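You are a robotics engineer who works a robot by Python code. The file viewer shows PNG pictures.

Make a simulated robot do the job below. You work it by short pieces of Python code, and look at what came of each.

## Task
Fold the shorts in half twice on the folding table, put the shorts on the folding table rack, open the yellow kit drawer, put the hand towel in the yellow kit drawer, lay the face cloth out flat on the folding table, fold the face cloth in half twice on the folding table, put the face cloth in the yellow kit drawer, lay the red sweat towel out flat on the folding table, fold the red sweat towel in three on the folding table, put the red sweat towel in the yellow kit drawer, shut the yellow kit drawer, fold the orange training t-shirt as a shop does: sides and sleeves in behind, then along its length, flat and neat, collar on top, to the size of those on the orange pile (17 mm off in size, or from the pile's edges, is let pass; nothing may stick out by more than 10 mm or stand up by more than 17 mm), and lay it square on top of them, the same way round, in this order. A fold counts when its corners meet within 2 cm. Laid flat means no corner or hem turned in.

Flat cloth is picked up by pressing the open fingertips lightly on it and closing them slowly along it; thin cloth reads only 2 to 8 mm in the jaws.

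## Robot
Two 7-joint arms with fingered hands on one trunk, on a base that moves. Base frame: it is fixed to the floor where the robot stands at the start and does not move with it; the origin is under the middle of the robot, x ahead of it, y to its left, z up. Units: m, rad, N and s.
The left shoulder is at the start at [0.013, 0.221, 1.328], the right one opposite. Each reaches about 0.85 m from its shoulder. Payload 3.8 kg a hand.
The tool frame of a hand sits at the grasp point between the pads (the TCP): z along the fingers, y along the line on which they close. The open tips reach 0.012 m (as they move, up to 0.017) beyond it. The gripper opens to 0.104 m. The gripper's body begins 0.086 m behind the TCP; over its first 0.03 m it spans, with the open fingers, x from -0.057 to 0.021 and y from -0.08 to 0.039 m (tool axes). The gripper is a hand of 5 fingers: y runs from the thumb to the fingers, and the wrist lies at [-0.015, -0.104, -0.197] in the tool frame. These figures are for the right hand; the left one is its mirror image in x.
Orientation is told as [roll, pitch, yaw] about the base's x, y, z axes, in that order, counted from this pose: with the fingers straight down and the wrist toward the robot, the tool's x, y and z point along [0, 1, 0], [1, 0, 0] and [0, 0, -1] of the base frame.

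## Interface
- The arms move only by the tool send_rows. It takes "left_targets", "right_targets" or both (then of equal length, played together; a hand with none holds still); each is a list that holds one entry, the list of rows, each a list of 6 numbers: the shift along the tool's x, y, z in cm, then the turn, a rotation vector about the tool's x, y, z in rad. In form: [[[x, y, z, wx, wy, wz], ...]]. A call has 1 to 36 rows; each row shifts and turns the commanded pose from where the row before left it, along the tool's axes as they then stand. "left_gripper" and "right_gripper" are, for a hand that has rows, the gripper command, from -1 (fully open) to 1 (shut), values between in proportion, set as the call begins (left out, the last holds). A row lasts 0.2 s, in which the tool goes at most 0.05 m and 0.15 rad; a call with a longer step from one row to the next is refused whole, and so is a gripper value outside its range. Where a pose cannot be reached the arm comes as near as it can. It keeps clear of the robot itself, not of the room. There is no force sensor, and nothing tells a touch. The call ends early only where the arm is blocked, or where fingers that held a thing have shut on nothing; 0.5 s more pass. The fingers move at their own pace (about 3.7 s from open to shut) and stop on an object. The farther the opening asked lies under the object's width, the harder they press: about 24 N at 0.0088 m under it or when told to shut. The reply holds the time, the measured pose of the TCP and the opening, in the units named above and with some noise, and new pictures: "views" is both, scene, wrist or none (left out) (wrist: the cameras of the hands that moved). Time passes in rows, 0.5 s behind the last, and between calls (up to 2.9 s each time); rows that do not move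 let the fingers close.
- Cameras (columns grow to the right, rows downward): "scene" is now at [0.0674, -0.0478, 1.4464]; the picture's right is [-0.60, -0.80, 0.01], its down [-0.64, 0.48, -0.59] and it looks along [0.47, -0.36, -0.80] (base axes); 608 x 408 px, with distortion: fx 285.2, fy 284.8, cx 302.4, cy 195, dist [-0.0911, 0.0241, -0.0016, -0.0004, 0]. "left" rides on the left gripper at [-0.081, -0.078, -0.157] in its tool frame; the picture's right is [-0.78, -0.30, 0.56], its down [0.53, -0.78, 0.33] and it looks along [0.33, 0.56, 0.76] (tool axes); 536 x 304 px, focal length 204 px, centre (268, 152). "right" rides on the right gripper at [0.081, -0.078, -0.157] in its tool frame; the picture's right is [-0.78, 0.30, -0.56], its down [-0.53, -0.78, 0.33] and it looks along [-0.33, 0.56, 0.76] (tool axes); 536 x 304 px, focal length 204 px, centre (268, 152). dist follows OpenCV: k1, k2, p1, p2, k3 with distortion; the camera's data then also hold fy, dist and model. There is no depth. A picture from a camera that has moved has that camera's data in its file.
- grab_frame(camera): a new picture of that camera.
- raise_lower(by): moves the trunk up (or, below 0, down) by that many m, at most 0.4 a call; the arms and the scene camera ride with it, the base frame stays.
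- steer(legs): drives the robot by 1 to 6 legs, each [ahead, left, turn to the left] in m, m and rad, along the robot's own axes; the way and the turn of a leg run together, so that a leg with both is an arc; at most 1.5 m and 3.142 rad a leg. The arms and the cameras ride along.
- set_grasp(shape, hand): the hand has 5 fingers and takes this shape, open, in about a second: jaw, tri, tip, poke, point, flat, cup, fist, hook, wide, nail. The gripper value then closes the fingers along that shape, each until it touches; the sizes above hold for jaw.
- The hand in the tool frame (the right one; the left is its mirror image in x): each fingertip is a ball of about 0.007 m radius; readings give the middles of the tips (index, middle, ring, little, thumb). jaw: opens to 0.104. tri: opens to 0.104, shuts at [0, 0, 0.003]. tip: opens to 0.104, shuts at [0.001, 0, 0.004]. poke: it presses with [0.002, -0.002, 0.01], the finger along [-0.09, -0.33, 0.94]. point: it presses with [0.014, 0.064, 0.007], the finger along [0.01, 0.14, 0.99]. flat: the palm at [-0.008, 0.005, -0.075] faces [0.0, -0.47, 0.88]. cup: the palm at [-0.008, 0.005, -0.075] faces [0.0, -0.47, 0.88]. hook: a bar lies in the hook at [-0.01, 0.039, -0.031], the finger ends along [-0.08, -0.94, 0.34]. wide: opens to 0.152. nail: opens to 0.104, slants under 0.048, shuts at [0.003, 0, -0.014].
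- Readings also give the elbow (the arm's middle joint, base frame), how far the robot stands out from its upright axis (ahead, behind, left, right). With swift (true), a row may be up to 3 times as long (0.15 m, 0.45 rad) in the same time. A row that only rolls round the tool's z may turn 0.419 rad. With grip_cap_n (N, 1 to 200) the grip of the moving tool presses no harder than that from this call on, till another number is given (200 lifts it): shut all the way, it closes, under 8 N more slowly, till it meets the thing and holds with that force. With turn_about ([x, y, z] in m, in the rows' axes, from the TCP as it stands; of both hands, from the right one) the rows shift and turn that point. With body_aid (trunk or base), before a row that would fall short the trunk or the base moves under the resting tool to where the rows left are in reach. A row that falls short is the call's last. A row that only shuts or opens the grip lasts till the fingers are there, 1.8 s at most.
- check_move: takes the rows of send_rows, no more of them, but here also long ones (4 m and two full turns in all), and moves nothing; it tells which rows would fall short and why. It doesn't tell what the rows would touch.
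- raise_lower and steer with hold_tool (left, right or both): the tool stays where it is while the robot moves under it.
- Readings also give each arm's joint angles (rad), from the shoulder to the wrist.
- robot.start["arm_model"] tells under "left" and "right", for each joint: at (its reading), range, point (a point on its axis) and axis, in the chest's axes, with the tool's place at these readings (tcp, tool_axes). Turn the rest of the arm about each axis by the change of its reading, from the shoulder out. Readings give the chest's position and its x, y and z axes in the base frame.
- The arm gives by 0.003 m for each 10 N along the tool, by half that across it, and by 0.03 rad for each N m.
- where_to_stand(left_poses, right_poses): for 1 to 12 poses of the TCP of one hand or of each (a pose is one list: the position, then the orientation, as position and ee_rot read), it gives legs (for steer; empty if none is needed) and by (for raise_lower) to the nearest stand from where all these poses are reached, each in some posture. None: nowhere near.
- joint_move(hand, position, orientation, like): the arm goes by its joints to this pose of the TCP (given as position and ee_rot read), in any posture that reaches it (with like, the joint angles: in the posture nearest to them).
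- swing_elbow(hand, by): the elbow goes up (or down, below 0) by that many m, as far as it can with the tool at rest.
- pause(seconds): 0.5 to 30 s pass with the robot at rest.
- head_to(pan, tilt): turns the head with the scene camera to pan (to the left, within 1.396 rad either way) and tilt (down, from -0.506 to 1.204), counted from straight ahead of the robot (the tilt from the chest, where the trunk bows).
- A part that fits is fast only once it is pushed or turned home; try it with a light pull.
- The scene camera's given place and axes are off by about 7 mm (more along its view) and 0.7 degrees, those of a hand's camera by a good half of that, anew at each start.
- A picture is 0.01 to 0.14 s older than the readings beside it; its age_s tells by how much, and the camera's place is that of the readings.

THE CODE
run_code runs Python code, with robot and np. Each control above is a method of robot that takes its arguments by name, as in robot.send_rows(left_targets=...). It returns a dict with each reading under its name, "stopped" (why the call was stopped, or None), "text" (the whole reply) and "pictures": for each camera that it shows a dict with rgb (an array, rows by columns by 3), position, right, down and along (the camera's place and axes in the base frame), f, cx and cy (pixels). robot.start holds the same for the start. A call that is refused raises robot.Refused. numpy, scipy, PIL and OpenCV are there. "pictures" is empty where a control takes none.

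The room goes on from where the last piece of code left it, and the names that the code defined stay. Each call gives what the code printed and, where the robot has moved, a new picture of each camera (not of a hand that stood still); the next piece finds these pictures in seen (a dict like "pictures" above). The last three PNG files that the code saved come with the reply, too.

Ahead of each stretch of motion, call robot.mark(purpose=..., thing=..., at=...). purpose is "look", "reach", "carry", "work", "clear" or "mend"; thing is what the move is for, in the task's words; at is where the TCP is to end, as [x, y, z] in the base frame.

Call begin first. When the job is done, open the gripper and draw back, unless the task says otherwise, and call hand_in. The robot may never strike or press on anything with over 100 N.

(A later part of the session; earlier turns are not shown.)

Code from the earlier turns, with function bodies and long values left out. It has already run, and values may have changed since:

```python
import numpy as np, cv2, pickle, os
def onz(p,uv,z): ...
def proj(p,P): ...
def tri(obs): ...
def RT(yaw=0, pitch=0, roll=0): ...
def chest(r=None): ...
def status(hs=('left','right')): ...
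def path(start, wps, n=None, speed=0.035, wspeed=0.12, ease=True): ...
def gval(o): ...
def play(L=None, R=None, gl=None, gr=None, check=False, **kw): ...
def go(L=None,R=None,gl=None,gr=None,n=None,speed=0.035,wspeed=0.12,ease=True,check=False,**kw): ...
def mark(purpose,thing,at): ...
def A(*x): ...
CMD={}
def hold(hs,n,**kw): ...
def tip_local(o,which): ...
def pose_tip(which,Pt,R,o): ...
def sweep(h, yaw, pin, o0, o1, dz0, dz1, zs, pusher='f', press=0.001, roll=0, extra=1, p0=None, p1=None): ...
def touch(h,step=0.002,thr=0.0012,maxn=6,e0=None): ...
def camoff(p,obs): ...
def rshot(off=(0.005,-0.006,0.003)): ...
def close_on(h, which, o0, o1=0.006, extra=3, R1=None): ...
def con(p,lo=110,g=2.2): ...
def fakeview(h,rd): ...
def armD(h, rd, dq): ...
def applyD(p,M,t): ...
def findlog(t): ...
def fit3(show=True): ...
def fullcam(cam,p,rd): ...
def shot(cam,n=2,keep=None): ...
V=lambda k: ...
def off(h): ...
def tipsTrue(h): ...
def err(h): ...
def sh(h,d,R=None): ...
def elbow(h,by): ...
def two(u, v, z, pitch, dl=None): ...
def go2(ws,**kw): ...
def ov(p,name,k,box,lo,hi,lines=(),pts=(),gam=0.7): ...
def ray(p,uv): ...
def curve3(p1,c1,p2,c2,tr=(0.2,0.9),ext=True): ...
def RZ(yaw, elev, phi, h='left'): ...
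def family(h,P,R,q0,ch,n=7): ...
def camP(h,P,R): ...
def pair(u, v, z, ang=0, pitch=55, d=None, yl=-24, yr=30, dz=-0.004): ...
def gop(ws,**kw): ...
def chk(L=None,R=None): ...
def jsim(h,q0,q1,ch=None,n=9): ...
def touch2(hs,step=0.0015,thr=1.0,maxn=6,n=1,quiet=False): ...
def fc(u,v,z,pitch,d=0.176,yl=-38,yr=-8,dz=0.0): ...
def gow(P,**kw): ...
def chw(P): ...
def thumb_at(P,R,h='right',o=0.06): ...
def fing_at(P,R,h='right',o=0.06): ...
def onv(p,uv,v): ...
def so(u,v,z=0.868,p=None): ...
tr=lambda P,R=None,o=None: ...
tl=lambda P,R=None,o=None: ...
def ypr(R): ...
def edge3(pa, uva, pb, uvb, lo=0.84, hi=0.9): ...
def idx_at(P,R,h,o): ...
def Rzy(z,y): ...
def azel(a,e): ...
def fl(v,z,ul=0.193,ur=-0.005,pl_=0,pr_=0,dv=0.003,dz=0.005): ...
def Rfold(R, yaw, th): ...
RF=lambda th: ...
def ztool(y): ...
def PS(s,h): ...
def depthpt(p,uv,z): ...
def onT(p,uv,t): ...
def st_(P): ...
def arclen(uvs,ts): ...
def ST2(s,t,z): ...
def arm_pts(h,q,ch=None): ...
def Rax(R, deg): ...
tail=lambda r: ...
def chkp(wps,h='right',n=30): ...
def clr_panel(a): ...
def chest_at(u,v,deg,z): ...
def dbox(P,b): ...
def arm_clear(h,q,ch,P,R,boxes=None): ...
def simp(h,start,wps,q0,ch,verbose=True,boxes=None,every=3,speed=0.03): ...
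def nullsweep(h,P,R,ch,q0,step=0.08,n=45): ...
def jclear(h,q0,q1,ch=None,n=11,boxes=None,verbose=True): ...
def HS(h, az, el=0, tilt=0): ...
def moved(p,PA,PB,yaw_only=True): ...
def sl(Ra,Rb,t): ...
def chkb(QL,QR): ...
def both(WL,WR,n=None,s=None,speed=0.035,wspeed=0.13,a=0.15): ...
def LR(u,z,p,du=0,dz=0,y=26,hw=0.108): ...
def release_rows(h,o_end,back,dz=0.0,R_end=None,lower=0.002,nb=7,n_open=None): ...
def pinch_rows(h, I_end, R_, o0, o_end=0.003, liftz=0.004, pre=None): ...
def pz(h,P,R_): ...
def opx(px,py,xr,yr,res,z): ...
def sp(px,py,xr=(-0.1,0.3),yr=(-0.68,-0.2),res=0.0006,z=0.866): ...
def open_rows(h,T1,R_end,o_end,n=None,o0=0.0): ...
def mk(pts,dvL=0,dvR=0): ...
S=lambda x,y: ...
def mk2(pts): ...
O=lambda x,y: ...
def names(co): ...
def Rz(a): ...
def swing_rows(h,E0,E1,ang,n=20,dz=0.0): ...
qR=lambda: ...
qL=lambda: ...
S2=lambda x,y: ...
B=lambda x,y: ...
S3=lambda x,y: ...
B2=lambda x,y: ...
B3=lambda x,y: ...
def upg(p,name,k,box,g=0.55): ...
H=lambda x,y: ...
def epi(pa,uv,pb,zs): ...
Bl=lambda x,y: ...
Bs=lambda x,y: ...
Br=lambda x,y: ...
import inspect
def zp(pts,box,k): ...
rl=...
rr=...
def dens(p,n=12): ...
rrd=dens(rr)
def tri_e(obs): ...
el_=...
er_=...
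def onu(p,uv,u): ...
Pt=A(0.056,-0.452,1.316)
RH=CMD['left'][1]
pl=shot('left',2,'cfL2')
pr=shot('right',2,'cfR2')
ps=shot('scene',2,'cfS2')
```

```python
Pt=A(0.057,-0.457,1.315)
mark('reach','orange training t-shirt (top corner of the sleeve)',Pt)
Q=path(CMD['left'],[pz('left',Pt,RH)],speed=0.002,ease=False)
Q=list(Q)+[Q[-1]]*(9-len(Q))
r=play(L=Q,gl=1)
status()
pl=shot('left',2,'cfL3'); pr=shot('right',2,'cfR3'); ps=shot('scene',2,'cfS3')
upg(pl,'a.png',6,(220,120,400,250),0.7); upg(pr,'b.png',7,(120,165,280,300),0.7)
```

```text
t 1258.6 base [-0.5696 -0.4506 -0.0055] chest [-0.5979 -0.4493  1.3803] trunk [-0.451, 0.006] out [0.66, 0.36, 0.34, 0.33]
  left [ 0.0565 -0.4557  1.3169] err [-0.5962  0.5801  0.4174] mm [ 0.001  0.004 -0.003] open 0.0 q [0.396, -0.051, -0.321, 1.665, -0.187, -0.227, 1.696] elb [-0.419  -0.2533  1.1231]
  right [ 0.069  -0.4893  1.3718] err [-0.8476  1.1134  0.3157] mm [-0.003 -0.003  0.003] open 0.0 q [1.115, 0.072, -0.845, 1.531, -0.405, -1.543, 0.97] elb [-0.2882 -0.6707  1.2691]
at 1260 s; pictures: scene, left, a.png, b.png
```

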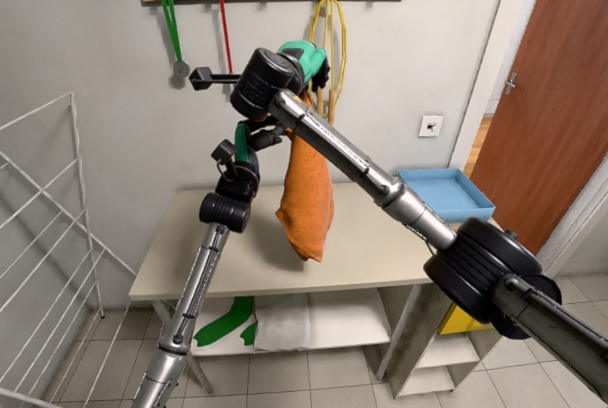

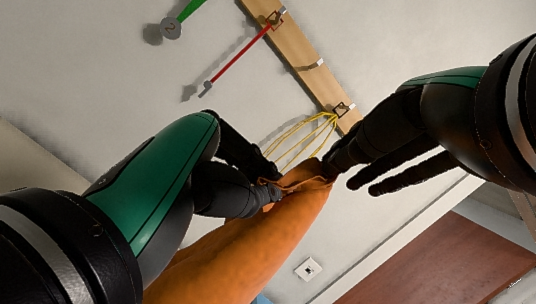

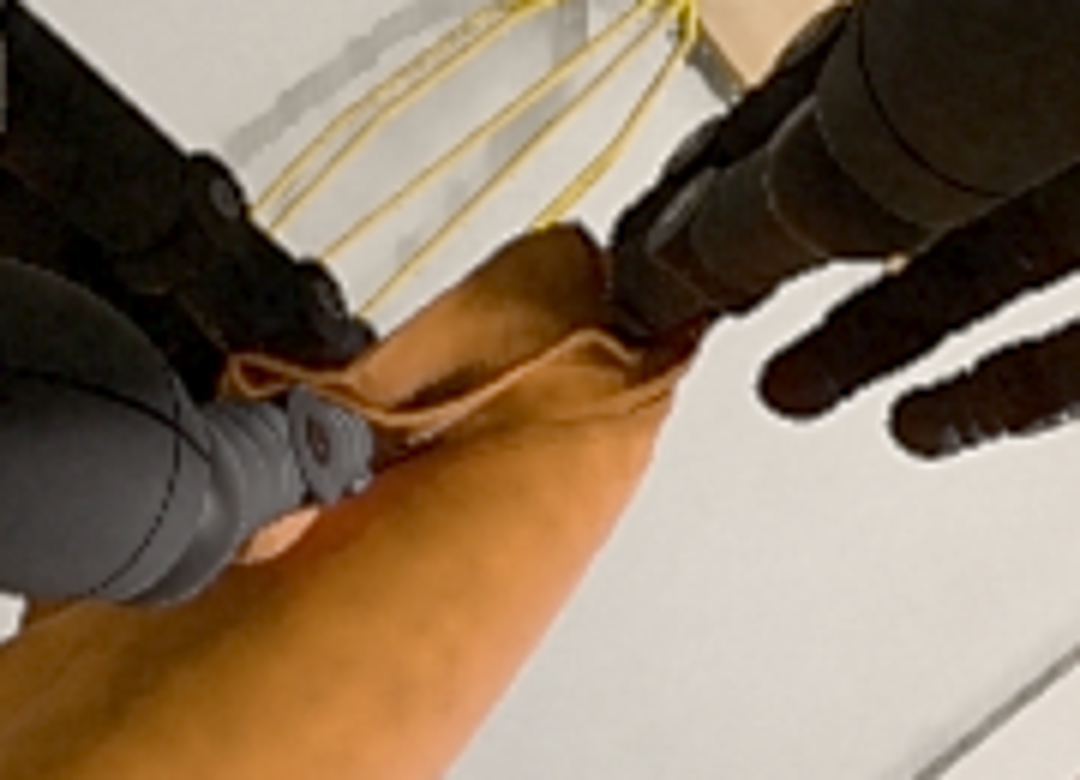

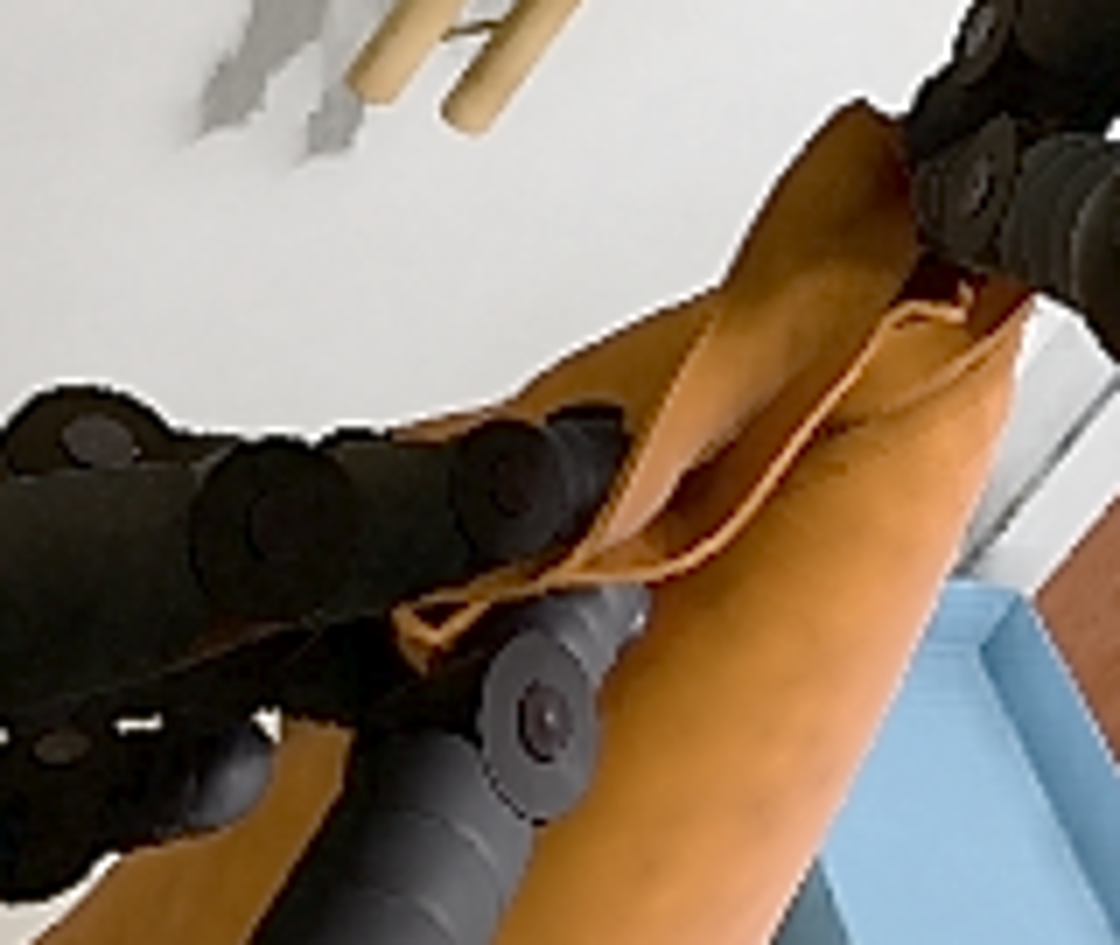

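```python
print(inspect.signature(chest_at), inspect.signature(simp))
am=robot.start['arm_model']
print([np.round(j['range'],2).tolist() for j in am['left']['joints']] if 'joints' in am['left'] else am['left'].keys())
print(chest())
ch=chest_at(-0.5696,-0.4506,-0.3,1.380)
PL=A(-0.07,-0.47,1.52)
for R_ in (RT(-50,70),RT(-40,75),RT(-60,70)):
    print('L');print(simp('left',CMD['left'],[pz('left',A(0.03,-0.45,1.42),sl(RH,R_,0.5)),pz('left',PL,R_)],qL(),ch,every=3))
print('R');print(simp('right',CMD['right'],[pz('right',A(0.03,-0.57,1.39),CMD['right'][1]),pz('right',A(-0.08,-0.68,1.25),RT(10,60,0)),pz('right',A(-0.14,-0.68,1.08),HS('right',45,0,-20))],qR(),ch,every=3))
```

```text
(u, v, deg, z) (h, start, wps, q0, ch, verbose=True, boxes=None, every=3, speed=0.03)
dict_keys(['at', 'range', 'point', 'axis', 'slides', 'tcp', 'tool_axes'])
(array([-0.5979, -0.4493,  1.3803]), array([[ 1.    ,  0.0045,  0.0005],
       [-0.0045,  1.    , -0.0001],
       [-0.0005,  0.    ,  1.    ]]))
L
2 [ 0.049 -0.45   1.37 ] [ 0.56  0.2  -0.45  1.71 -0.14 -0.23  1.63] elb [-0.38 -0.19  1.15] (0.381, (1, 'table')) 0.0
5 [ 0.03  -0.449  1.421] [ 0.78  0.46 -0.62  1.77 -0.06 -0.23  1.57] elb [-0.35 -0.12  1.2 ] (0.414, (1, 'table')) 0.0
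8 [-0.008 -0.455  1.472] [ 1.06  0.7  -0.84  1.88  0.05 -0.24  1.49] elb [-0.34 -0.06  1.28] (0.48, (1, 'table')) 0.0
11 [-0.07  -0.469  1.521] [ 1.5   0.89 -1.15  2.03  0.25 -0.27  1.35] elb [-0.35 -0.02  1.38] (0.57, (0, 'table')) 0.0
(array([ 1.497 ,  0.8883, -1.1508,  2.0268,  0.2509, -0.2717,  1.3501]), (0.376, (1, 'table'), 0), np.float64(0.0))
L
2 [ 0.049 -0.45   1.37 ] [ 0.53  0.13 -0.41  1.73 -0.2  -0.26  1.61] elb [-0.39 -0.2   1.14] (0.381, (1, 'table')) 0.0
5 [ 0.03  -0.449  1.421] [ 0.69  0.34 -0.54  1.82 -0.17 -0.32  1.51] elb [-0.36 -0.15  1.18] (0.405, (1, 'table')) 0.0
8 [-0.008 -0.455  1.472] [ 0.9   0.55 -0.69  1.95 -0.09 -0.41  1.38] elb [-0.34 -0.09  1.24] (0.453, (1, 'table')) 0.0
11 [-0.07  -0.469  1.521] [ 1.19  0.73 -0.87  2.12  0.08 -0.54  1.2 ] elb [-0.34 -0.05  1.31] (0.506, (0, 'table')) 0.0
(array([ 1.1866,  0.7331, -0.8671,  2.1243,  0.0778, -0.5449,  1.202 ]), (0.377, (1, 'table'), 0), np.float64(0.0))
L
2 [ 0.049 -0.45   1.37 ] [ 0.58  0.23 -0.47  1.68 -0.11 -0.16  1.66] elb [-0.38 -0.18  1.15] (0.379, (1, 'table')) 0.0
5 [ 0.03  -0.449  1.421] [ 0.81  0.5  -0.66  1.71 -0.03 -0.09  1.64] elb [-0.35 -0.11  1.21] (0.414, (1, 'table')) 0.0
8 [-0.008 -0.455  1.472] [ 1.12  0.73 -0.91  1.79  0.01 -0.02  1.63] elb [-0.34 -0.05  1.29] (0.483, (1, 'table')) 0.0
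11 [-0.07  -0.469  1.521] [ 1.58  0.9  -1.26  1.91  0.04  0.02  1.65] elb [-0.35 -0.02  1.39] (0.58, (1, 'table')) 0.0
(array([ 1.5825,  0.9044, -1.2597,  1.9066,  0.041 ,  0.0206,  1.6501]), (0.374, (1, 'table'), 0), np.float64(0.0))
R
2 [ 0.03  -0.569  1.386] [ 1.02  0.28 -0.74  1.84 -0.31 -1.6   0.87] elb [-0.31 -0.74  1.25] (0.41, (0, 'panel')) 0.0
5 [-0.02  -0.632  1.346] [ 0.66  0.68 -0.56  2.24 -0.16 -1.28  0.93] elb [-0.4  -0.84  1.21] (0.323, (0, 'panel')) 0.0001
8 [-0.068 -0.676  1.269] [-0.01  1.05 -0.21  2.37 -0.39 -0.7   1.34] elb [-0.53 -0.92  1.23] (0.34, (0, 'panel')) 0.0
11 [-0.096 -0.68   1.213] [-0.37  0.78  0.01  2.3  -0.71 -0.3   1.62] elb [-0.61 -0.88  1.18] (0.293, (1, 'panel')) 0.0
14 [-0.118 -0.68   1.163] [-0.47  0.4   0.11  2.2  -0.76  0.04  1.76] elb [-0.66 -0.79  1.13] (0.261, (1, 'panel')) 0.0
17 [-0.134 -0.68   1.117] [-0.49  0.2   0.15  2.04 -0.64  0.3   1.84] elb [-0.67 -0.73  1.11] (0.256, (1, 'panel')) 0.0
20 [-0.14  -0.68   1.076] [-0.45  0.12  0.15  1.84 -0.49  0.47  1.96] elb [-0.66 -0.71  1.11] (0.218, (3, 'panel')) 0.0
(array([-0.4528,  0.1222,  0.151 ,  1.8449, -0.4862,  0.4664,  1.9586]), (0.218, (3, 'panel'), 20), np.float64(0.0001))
at 1260 s; pictures: none, as the robot has not moved
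```

```python
mark('clear','orange training t-shirt',A(-0.06,-0.68,1.24))
Rr=CMD['right'][1]; P0=CMD['right'][0]
QR=[CMD['right']]*4+list(path(CMD['right'],[(P0-0.03*Rr[:,2]+A(0,-0.02,0.012),Rr),pz('right',A(0.02,-0.58,1.385),Rr)],speed=0.03,ease=True))
r=play(R=QR,gr=gval(0.04))
mark('carry','orange training t-shirt',PL)
RL=RT(-40,75)
QL,QR=both([pz('left',A(0.03,-0.45,1.42),sl(RH,RL,0.5)),pz('left',PL,RL)],[pz('right',A(-0.03,-0.65,1.32),RT(-10,50)),pz('right',A(-0.07,-0.69,1.22),RT(5,55))],speed=0.025,wspeed=0.1)
print(len(QL)); chkb(QL,QR)
r=play(L=QL,R=QR)
robot.pause(seconds=1.0)
status()
pl=shot('left',2,'hgL'); pr=shot('right',2,'hgR'); ps=shot('scene',2,'hgS')
upg(ps,'a.png',3,(180,0,440,340),0.8); upg(pr,'b.png',2,(0,0,536,304),0.8)
```

```text
18
left max step 2.09 0.089
right max step 1.58 0.036
['every row is in reach']
t 1267.6 base [-0.5696 -0.4506 -0.0055] chest [-0.598  -0.4495  1.3803] trunk [-0.451, 0.006] out [0.53, 0.36, 0.48, 0.56]
  left [-0.071  -0.4681  1.5219] err [-1.1751  1.1446  0.4085] mm [ 0.004 -0.003 -0.   ] open 0.0 q [1.204, 0.75, -0.888, 2.133, 0.063, -0.546, 1.232] elb [-0.335  -0.0476  1.316 ]
  right [-0.0707 -0.6888  1.2175] err [-0.574   1.5092  1.2476] mm [ 0.003 -0.002 -0.004] open 0.04 q [-0.127, 1.075, -0.222, 2.313, -0.546, -0.653, 1.48] elb [-0.5501 -0.9246  1.2331]
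at 1270 s; pictures: scene, right, left, a.png, b.png
```

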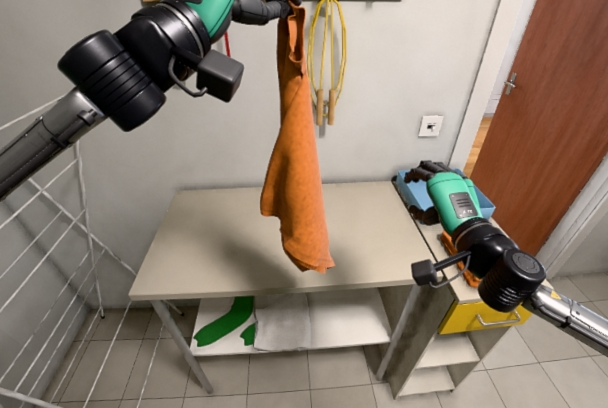

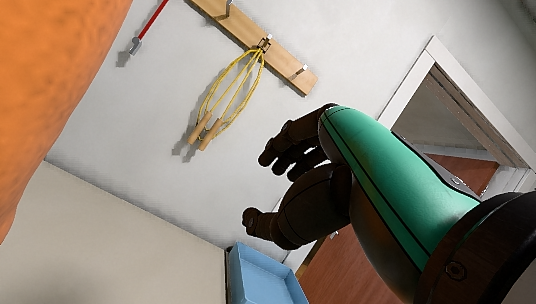

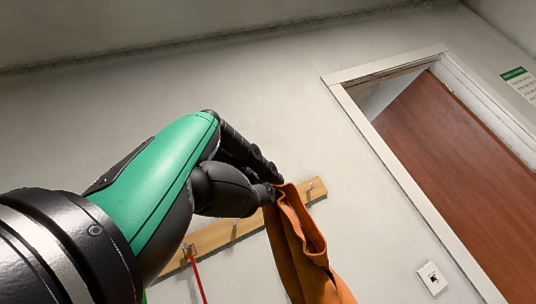

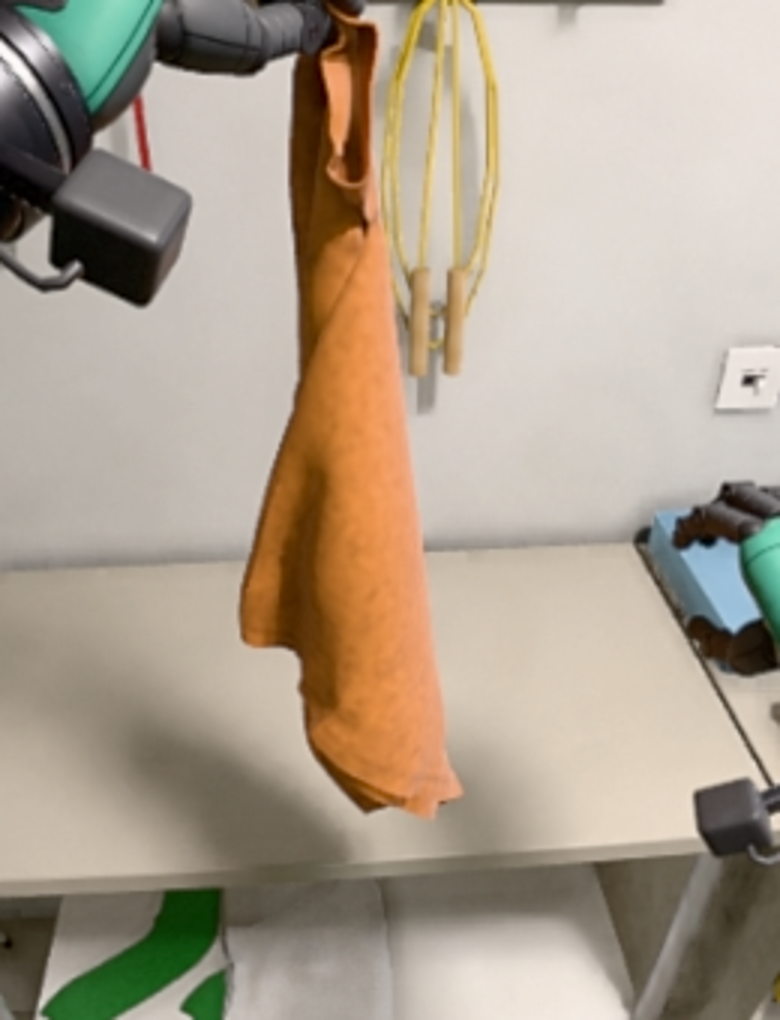

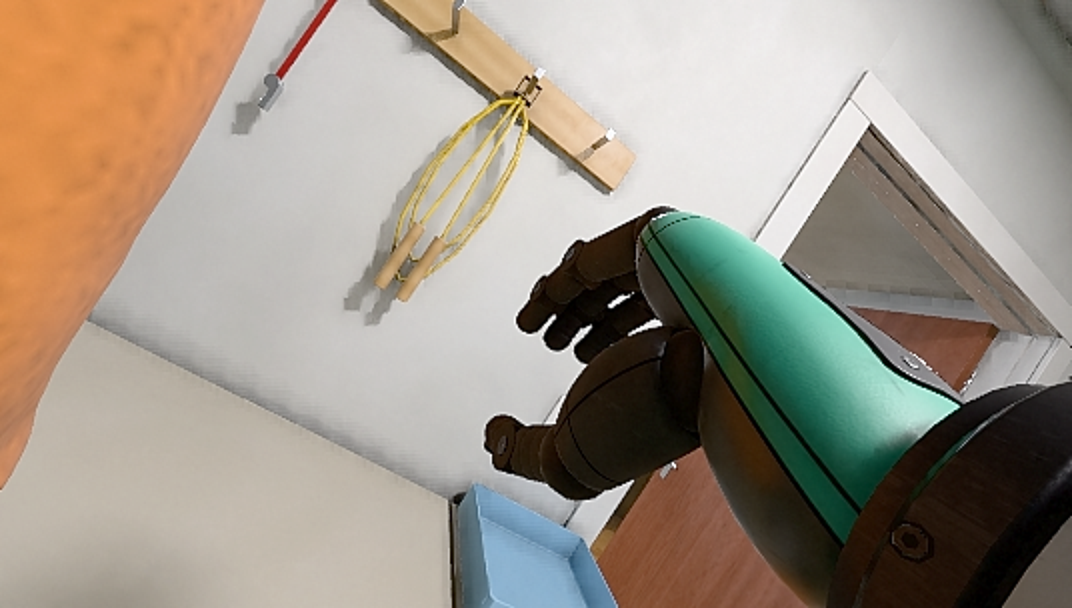

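```python
upg(ps,'a.png',10,(250,190,350,290),0.8); upg(pl,'b.png',6,(240,160,380,304),0.7)
for q_ in [(261,212),(281,232),(283,248),(302,269),(325,272),(333,265)]:
    print(q_,[np.round(onu(ps,q_,u),3).tolist() for u in (-0.13,-0.07,-0.01)])
print(ps['position'],pr['position'])
```

```text
(261, 212) [[-0.13, -0.414, 1.245], [-0.07, -0.407, 1.195], [-0.01, -0.399, 1.145]]
(281, 232) [[-0.13, -0.443, 1.199], [-0.07, -0.441, 1.142], [-0.01, -0.439, 1.084]]
(283, 248) [[-0.13, -0.445, 1.16], [-0.07, -0.443, 1.096], [-0.01, -0.44, 1.031]]
(302, 269) [[-0.13, -0.478, 1.1], [-0.07, -0.481, 1.025], [-0.01, -0.485, 0.95]]
(325, 272) [[-0.13, -0.522, 1.086], [-0.07, -0.533, 1.009], [-0.01, -0.545, 0.932]]
(333, 265) [[-0.13, -0.536, 1.106], [-0.07, -0.55, 1.032], [-0.01, -0.564, 0.958]]
[-0.4756 -0.4564  1.5311] [-0.2429 -0.6286  1.2427]
at 1270 s; pictures: a.png, b.png
```

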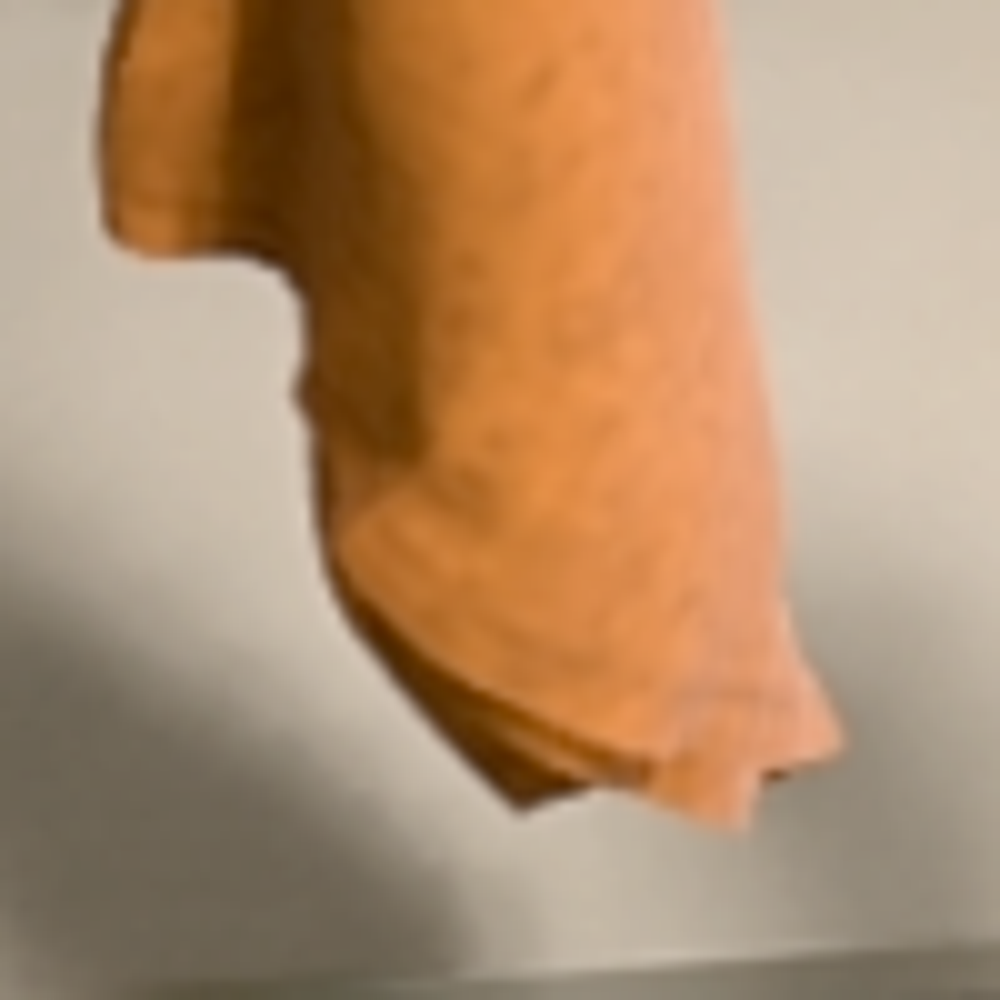

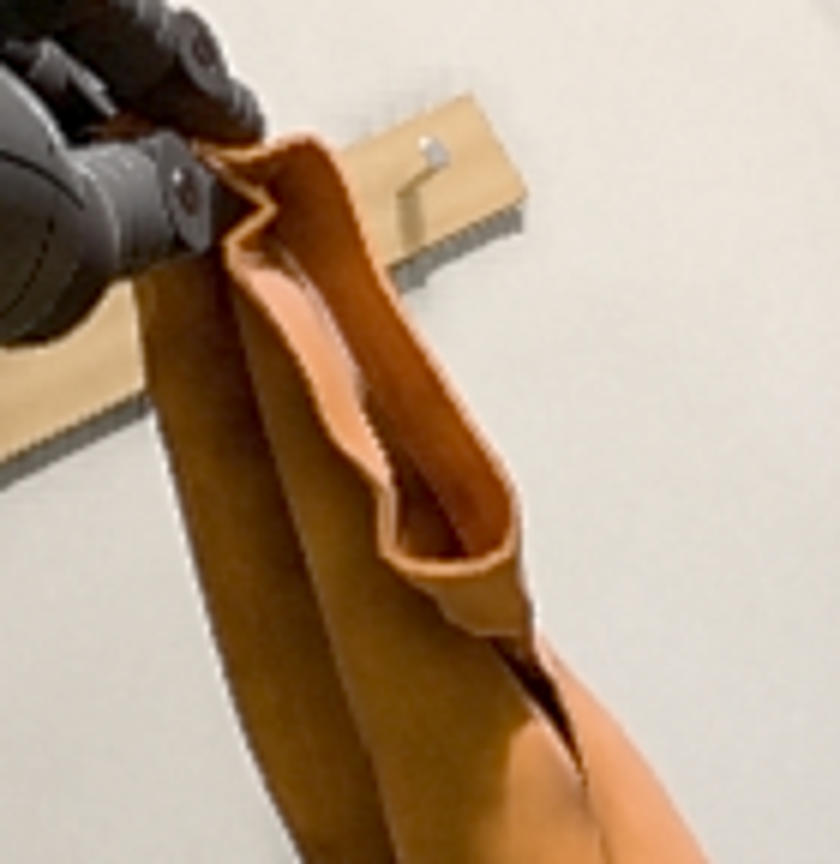

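```python
print(np.round(am['left']['range'],2).tolist()); print(np.round(am['right']['range'],2).tolist())
print(np.round(RT(0,90,30),2))
for P_ in (A(-0.07,-0.47,1.52),A(-0.12,-0.42,1.50)):
  for az,el,tl in [(-80,-20,70),(-90,-20,90),(-90,-20,120),(-70,-20,130),(-100,-10,120),(-110,-20,90),(-60,-20,150),(-90,10,130)]:
    R_=HS('left',az,el,tl)
    q,w,e=simp('left',CMD['left'],[pz('left',P_,R_)],qL(),ch,verbose=False)
    print(az,el,tl,np.round(q,2),w,e,np.round(R_[:,1],2))
print(np.round(CMD['left'][1],2))
```

```text
[[-1.15, 2.97], [-0.4, 2.57], [-2.57, 2.57], [0.03, 2.51], [-2.86, 2.86], [-2.01, 2.01], [-3.0, 3.0]]
[[-1.15, 2.97], [-0.4, 2.57], [-2.57, 2.57], [0.03, 2.51], [-2.86, 2.86], [-2.01, 2.01], [-3.0, 3.0]]
[[-0.5   0.    0.87]
 [ 0.87  0.    0.5 ]
 [ 0.    1.   -0.  ]]
-80 -20 70 [ 1.92  0.88 -1.68  1.75  0.73  0.33  1.48] (0.523, (0, 'table'), 0) 0.0002 [ 0.39 -0.26  0.88]
-90 -20 90 [ 1.77  0.71 -1.54  1.39  0.35  0.85  1.55] (0.522, (0, 'table'), 0) 0.0001 [ 0.   -0.34  0.94]
-90 -20 120 [ 1.67  0.49 -1.31  1.03  0.06  1.29  1.33] (0.519, (0, 'table'), 0) 0.0 [-0.5  -0.3   0.81]
-70 -20 130 [ 1.72  0.71 -1.37  1.41  0.02  0.88  1.18] (0.521, (0, 'table'), 0) 0.0 [-0.51 -0.47  0.72]
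-100 -10 120 [ 1.54  0.29 -1.08  0.77  0.01  1.53  1.33] (0.508, (1, 'table'), 7) 0.0001 [-0.52 -0.06  0.85]
-110 -20 90 [ 1.74  0.39 -1.52  0.86  0.31  1.4   1.72] (0.522, (0, 'table'), 0) 0.0001 [-0.12 -0.32  0.94]
-60 -20 150 [ 1.84  0.74 -1.45  1.45 -0.1   0.87  1.03] (0.522, (0, 'table'), 0) 0.0 [-0.66 -0.58  0.47]
-90 10 130 [ 1.22  0.25 -0.67  1.02 -0.17  1.37  1.05] (0.439, (1, 'table'), 7) 0.0 [-0.64  0.13  0.75]
-80 -20 70 [ 1.89  1.13 -1.66  1.99  0.64  0.34  1.53] (0.526, (0, 'table'), 0) 0.0002 [ 0.39 -0.26  0.88]
-90 -20 90 [ 1.68  0.96 -1.46  1.66  0.31  0.83  1.56] (0.525, (0, 'table'), 0) 0.0001 [ 0.   -0.34  0.94]
-90 -20 120 [ 1.56  0.76 -1.22  1.39  0.04  1.21  1.34] (0.521, (0, 'table'), 0) 0.0 [-0.5  -0.3   0.81]
-70 -20 130 [ 1.61  0.96 -1.27  1.69 -0.    0.87  1.2 ] (0.523, (0, 'table'), 0) 0.0 [-0.51 -0.47  0.72]
-100 -10 120 [ 1.37  0.58 -0.99  1.22  0.01  1.41  1.34] (0.5, (1, 'table'), 9) 0.0 [-0.52 -0.06  0.85]
-110 -20 90 [ 1.68  0.7  -1.46  1.27  0.28  1.3   1.69] (0.523, (0, 'table'), 0) 0.0001 [-0.12 -0.32  0.94]
-60 -20 150 [ 1.75  0.98 -1.36  1.72 -0.13  0.86  1.06] (0.524, (0, 'table'), 0) 0.0 [-0.66 -0.58  0.47]
-90 10 130 [ 1.01  0.44 -0.57  1.38 -0.15  1.29  1.1 ] (0.431, (1, 'table'), 9) 0.0 [-0.64  0.13  0.75]
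[[ 0.64  0.2   0.74]
 [ 0.77 -0.17 -0.62]
 [ 0.    0.97 -0.26]]
at 1270 s; pictures: none, as the robot has not moved
```

```python
PL=A(-0.11,-0.42,1.52); RL=HS('left',-90,-15,122)
PR=A(-0.09,-0.66,1.03); RR=HS('right',70,-5,-10)
print(simp('right',CMD['right'],[pz('right',A(-0.07,-0.70,1.13),sl(CMD['right'][1],RR,0.5)),pz('right',PR,RR)],qR(),ch,every=3))
QL,QR=both([pz('left',(PL+A(-0.07,-0.47,1.52))/2,sl(CMD['left'][1],RL,0.5)),pz('left',PL,RL)],[pz('right',A(-0.07,-0.70,1.13),sl(CMD['right'][1],RR,0.5)),pz('right',PR,RR)],speed=0.025,wspeed=0.09)
print(len(QL)); chkb(QL,QR)
```

```text
2 [-0.07  -0.699  1.177] [-0.25  1.01 -0.09  2.18 -0.5  -0.36  1.73] elb [-0.57 -0.92  1.22] (0.319, (1, 'panel')) 0.0
5 [-0.071 -0.701  1.135] [-0.26  0.91 -0.07  2.01 -0.41 -0.06  1.88] elb [-0.58 -0.9   1.2 ] (0.287, (4, 'table')) 0.0
8 [-0.075 -0.694  1.091] [-0.2   0.83 -0.14  1.79 -0.29  0.21  2.  ] elb [-0.57 -0.88  1.18] (0.233, (4, 'table')) 0.0
11 [-0.086 -0.671  1.044] [-0.11  0.73 -0.27  1.56 -0.2   0.47  2.11] elb [-0.56 -0.86  1.16] (0.181, (4, 'table')) 0.0
12 [-0.091 -0.661  1.028] [-0.07  0.69 -0.32  1.47 -0.18  0.55  2.16] elb [-0.55 -0.85  1.15] (0.164, (4, 'table')) 0.0
(array([-0.0741,  0.6904, -0.3174,  1.4702, -0.1764,  0.5547,  2.1551]), (0.164, (4, 'table'), 12), np.float64(0.0))
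21
left max step 0.36 0.064
right max step 1.36 0.082
['every row is in reach']
at 1274 s; pictures: scene
```

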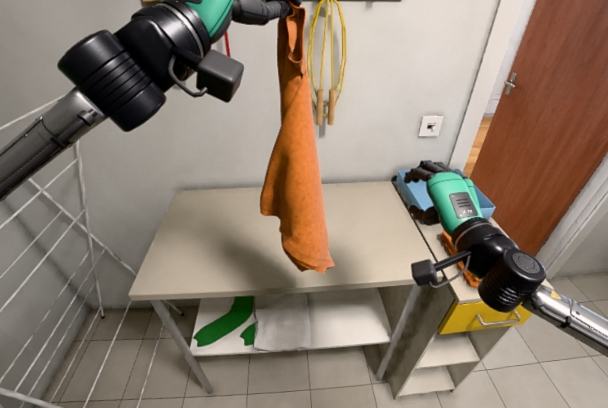

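```python
mark('reach','orange training t-shirt (other sleeve)',PR)
r=play(L=QL,R=QR)
robot.pause(seconds=1.0)
status()
pl=shot('left',2,'hgL2'); pr=shot('right',2,'hgR2'); ps=shot('scene',2,'hgS2')
upg(ps,'a.png',3,(160,0,420,340),0.8); upg(pr,'b.png',2,(0,0,536,304),0.8)
```

```text
t 1278.6 base [-0.5696 -0.4506 -0.0055] chest [-0.5977 -0.4493  1.3799] trunk [-0.451, 0.006] out [0.58, 0.36, 0.47, 0.48]
  left [-0.1116 -0.4191  1.5207] err [-0.661   1.2096 -0.5744] mm [0.002 0.003 0.004] open 0.0 q [1.494, 0.698, -1.105, 1.328, 0.017, 1.234, 1.328] elb [-0.3151 -0.0622  1.3749]
  right [-0.0908 -0.6597  1.0283] err [-0.0769  1.2707  0.4857] mm [ 0.002 -0.001  0.004] open 0.04 q [-0.08, 0.7, -0.323, 1.478, -0.157, 0.555, 2.143] elb [-0.5508 -0.8518  1.1489]
at 1281 s; pictures: scene, right, left, a.png, b.png
```

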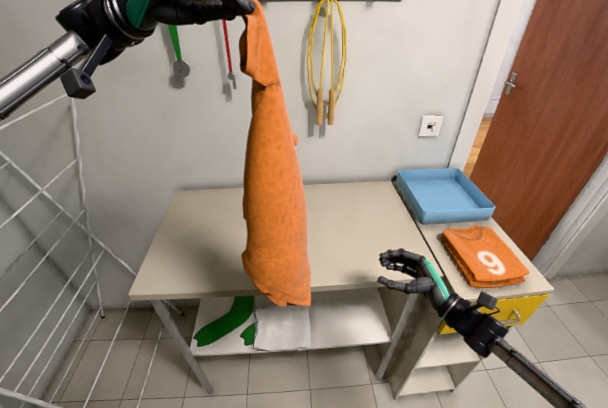

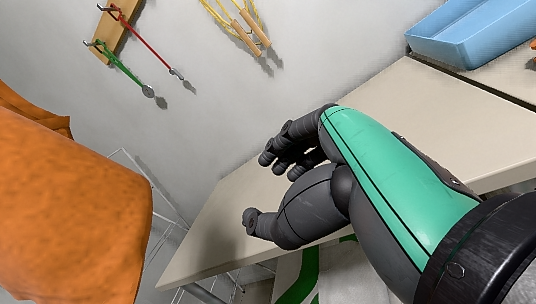

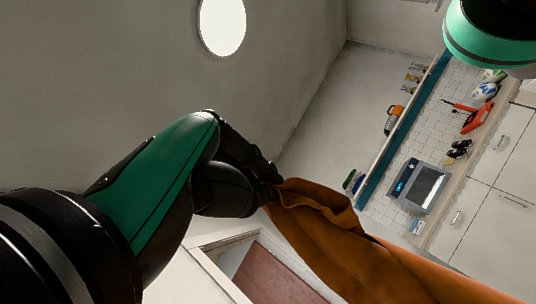

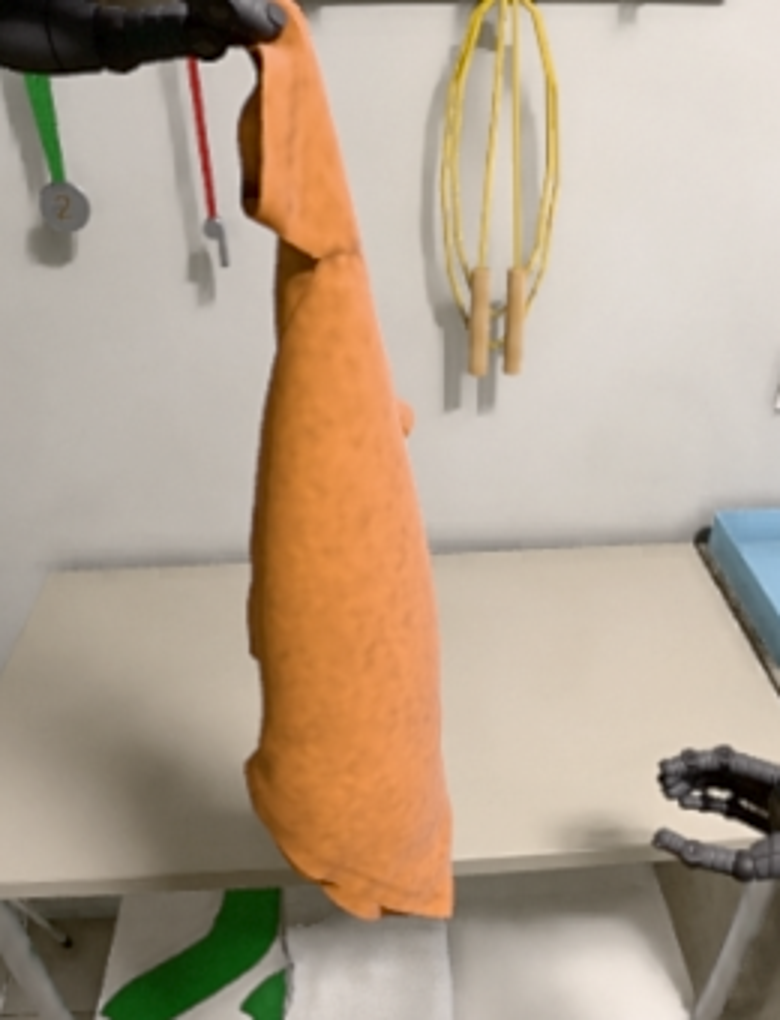

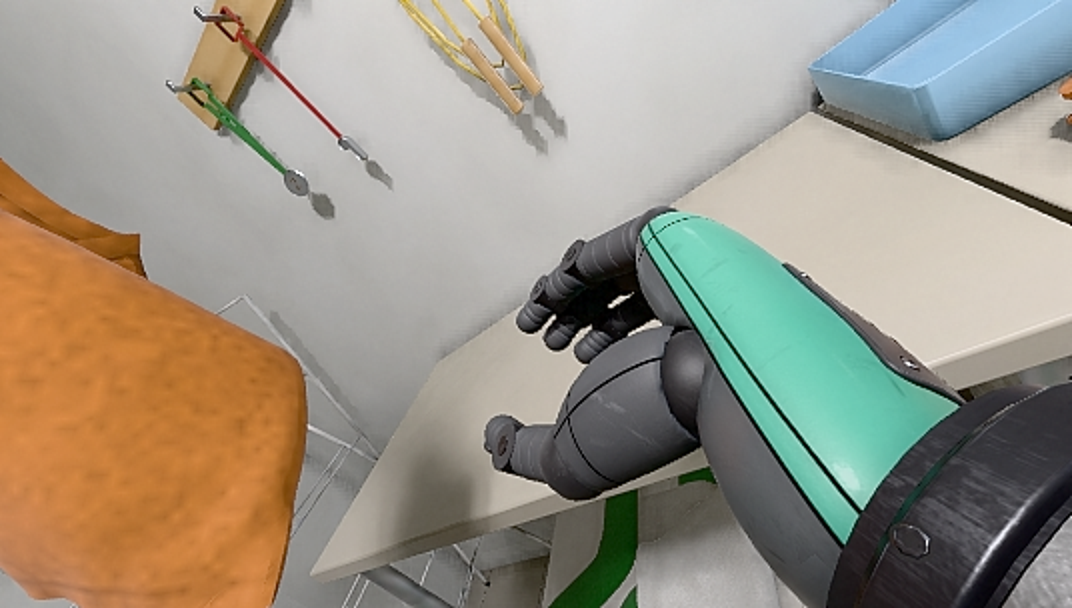

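```python
upg(ps,'a.png',9,(230,220,330,320),0.8); upg(pr,'b.png',5,(0,60,200,304),0.7)
print(pr['position'])
for nm,q_ in [('tip',(296.7,139.3)),('hc2',(310.5,305)),('low',(285,306)),('L',(242,255)),('hc1',(244,219)),('R',(310,268))]:
    print(nm,q_,[np.round(onu(ps,q_,u),3).tolist() for u in (-0.2,-0.15,-0.1,-0.05)])
for nm,q_ in [('tip',(70,118)),('corner',(151,182)),('edge',(136,303)),('a',(0,80)),('b',(0,105))]:
    print(nm,q_,[np.round(onv(pr,q_,v),3).tolist() for v in (-0.5,-0.47,-0.44,-0.41,-0.38)])
```

```text
[-0.2207 -0.7663  1.1032]
tip (296.7, 139.3) [[-0.2, -0.469, 1.399], [-0.15, -0.471, 1.375], [-0.1, -0.474, 1.351], [-0.05, -0.476, 1.327]]
hc2 (310.5, 305) [[-0.2, -0.487, 1.087], [-0.15, -0.493, 1.006], [-0.1, -0.498, 0.926], [-0.05, -0.504, 0.845]]
low (285, 306) [[-0.2, -0.443, 1.089], [-0.15, -0.441, 1.009], [-0.1, -0.438, 0.929], [-0.05, -0.436, 0.849]]
L (242, 255) [[-0.2, -0.388, 1.225], [-0.15, -0.376, 1.169], [-0.1, -0.364, 1.114], [-0.05, -0.352, 1.058]]
hc1 (244, 219) [[-0.2, -0.4, 1.292], [-0.15, -0.39, 1.249], [-0.1, -0.38, 1.205], [-0.05, -0.37, 1.162]]
R (310, 268) [[-0.2, -0.485, 1.188], [-0.15, -0.49, 1.125], [-0.1, -0.496, 1.063], [-0.05, -0.501, 1.001]]
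tip (70, 118) [[-0.049, -0.5, 1.211], [-0.029, -0.47, 1.223], [-0.01, -0.44, 1.235], [0.009, -0.41, 1.248], [0.029, -0.38, 1.26]]
corner (151, 182) [[-0.05, -0.5, 1.096], [-0.03, -0.47, 1.096], [-0.011, -0.44, 1.095], [0.008, -0.41, 1.094], [0.028, -0.38, 1.093]]
edge (136, 303) [[-0.161, -0.5, 1.025], [-0.154, -0.47, 1.016], [-0.148, -0.44, 1.007], [-0.141, -0.41, 0.999], [-0.134, -0.38, 0.99]]
a (0, 80) [[-0.063, -0.5, 1.271], [-0.046, -0.47, 1.29], [-0.028, -0.44, 1.309], [-0.01, -0.41, 1.328], [0.008, -0.38, 1.347]]
b (0, 105) [[-0.083, -0.5, 1.247], [-0.068, -0.47, 1.263], [-0.052, -0.44, 1.28], [-0.037, -0.41, 1.296], [-0.022, -0.38, 1.312]]
at 1281 s; pictures: a.png, b.png
```

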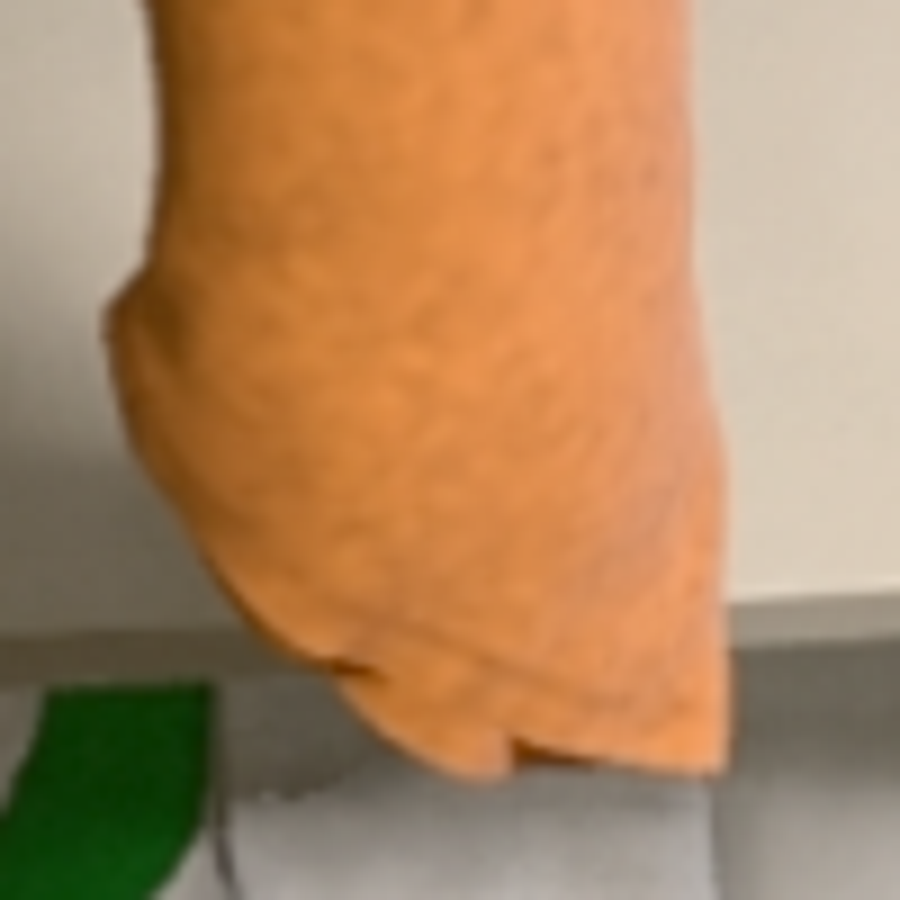

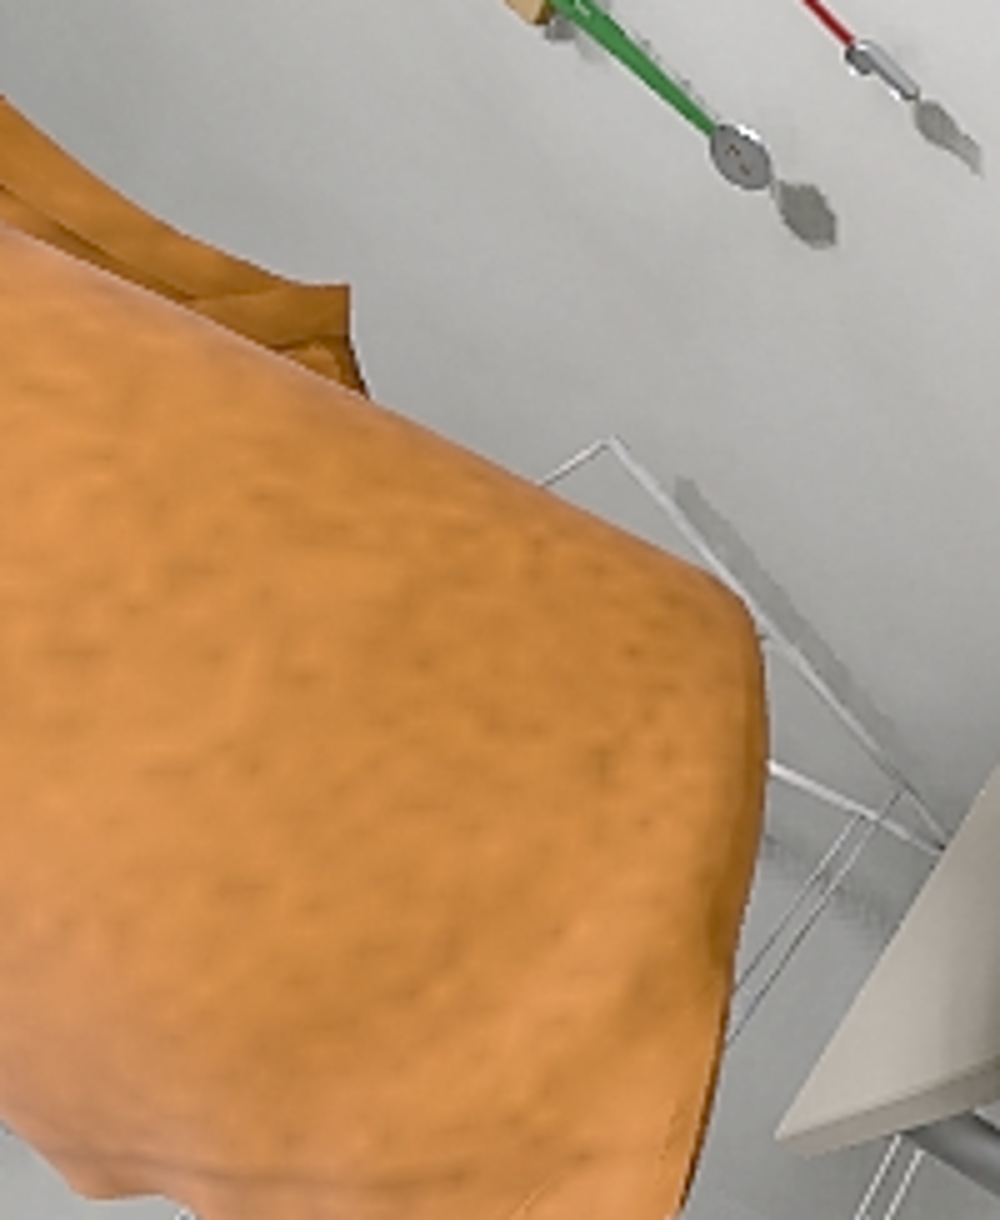

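```python
PL=A(-0.19,-0.42,1.63)
for RL_ in (RL,HS('left',-95,-10,125),HS('left',-100,-5,125)):
    print(simp('left',CMD['left'],[pz('left',PL,RL_)],qL(),ch,verbose=False))
def camof(h,P_,R_):
    s=1 if h=='right' else -1
    c=P_+R_@A(0.081*s,-0.078,-0.157)
    return dict(position=c,right=R_@A(-0.78,0.30*s,-0.56*s),down=R_@A(-0.53*s,-0.78,0.33),along=R_@A(-0.33*s,0.56,0.76))
def seepx(h,P_,R_,X):
    c=camof(h,P_,R_); d=X-c['position']; return np.round([268+204*d@c['right']/(d@c['along']),152+204*d@c['down']/(d@c['along'])]),np.round(c['position'],3)
for P_,az,el,tl in [((-0.15,-0.55,1.07),100,25,0),((-0.15,-0.55,1.07),110,25,0),((-0.14,-0.54,1.07),115,20,-15),((-0.15,-0.55,1.07),100,35,-20),((-0.15,-0.55,1.07),100,15,-30)]:
    R_=HS('right',az,el,tl)
    q,w,e=simp('right',CMD['right'],[pz('right',A(*P_),R_)],qR(),ch,verbose=False)
    print(az,el,tl,np.round(q,2),w,e,np.round(R_[:,1],2),seepx('right',A(*P_),R_,A(-0.19,-0.42,1.135)))
```

```text
(array([ 1.6766,  0.7885, -1.044 ,  1.5211,  0.0624,  1.0526,  1.5427]), (0.556, (1, 'table'), 0), np.float64(0.0))
(array([ 1.6181,  0.7143, -1.0019,  1.4519,  0.1166,  1.1517,  1.4397]), (0.552, (1, 'table'), 0), np.float64(0.0))
(array([ 1.5639,  0.6538, -0.971 ,  1.4085,  0.1788,  1.212 ,  1.3843]), (0.549, (1, 'table'), 0), np.float64(0.0))
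100 25 0 [ 0.17  0.6  -0.66  1.27 -0.12  1.05  2.57] (0.166, (4, 'table'), 0) 0.0 [0.98 0.17 0.  ] (array([204., 218.]), array([-0.196, -0.737,  1.077]))
110 25 0 [ 0.31  0.58 -0.76  1.12 -0.18  1.21  2.69] (0.165, (4, 'table'), 0) 0.0 [ 0.94  0.34 -0.  ] (array([212., 203.]), array([-0.163, -0.743,  1.077]))
115 20 -15 [ 0.42  0.44 -0.73  0.89 -0.25  1.41  2.49] (0.146, (4, 'table'), 7) 0.0 [0.91 0.33 0.24] (array([206., 197.]), array([-0.157, -0.732,  1.071]))
100 35 -20 [ 0.2   0.32 -0.53  0.95 -0.08  1.39  2.31] (0.161, (4, 'table'), 4) 0.0 [ 0.96 -0.03  0.28] (array([214., 229.]), array([-0.222, -0.722,  1.02 ]))
100 15 -30 [ 0.2   0.45 -0.52  1.1  -0.22  1.29  2.1 ] (0.166, (4, 'table'), 0) 0.0 [0.88 0.02 0.48] (array([191., 198.]), array([-0.229, -0.726,  1.059]))
at 1281 s; pictures: none, as the robot has not moved
```

```python
PL=A(-0.19,-0.42,1.63); RL=HS('left',-95,-10,125)
PR=A(-0.135,-0.55,1.07); RR=HS('right',108,22,-12)
mark('reach','orange training t-shirt (other sleeve)',PR)
QL,QR=both([pz('left',PL,RL)],[pz('right',PR,RR)],n=14)
chkb(QL,QR)
r=play(L=QL,R=QR)
robot.pause(seconds=1.0)
status()
pl=shot('left',2,'hgL3'); pr=shot('right',2,'hgR3'); ps=shot('scene',2,'hgS3')
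upg(ps,'a.png',3,(160,0,420,340),0.8); upg(pr,'b.png',3,(0,0,400,304),0.7)
```

```text
left max step 1.15 0.012
right max step 1.05 0.068
['every row is in reach']
t 1284.7 base [-0.5696 -0.4506 -0.0055] chest [-0.5979 -0.4492  1.3799] trunk [-0.451, 0.006] out [0.52, 0.36, 0.48, 0.42]
  left [-0.1924 -0.4189  1.6322] err [-1.4424  1.328   0.1155] mm [-0.004 -0.003  0.006] open 0.0 q [1.606, 0.719, -0.984, 1.47, 0.106, 1.138, 1.442] elb [-0.3212 -0.0562  1.404 ]
  right [-0.1375 -0.5504  1.0684] err [-0.9266  0.788   0.7477] mm [-0.005  0.001  0.001] open 0.04 q [0.323, 0.501, -0.686, 1.025, -0.19, 1.278, 2.48] elb [-0.4538 -0.7953  1.1362]
at 1286 s; pictures: scene, right, left, a.png, b.png
```

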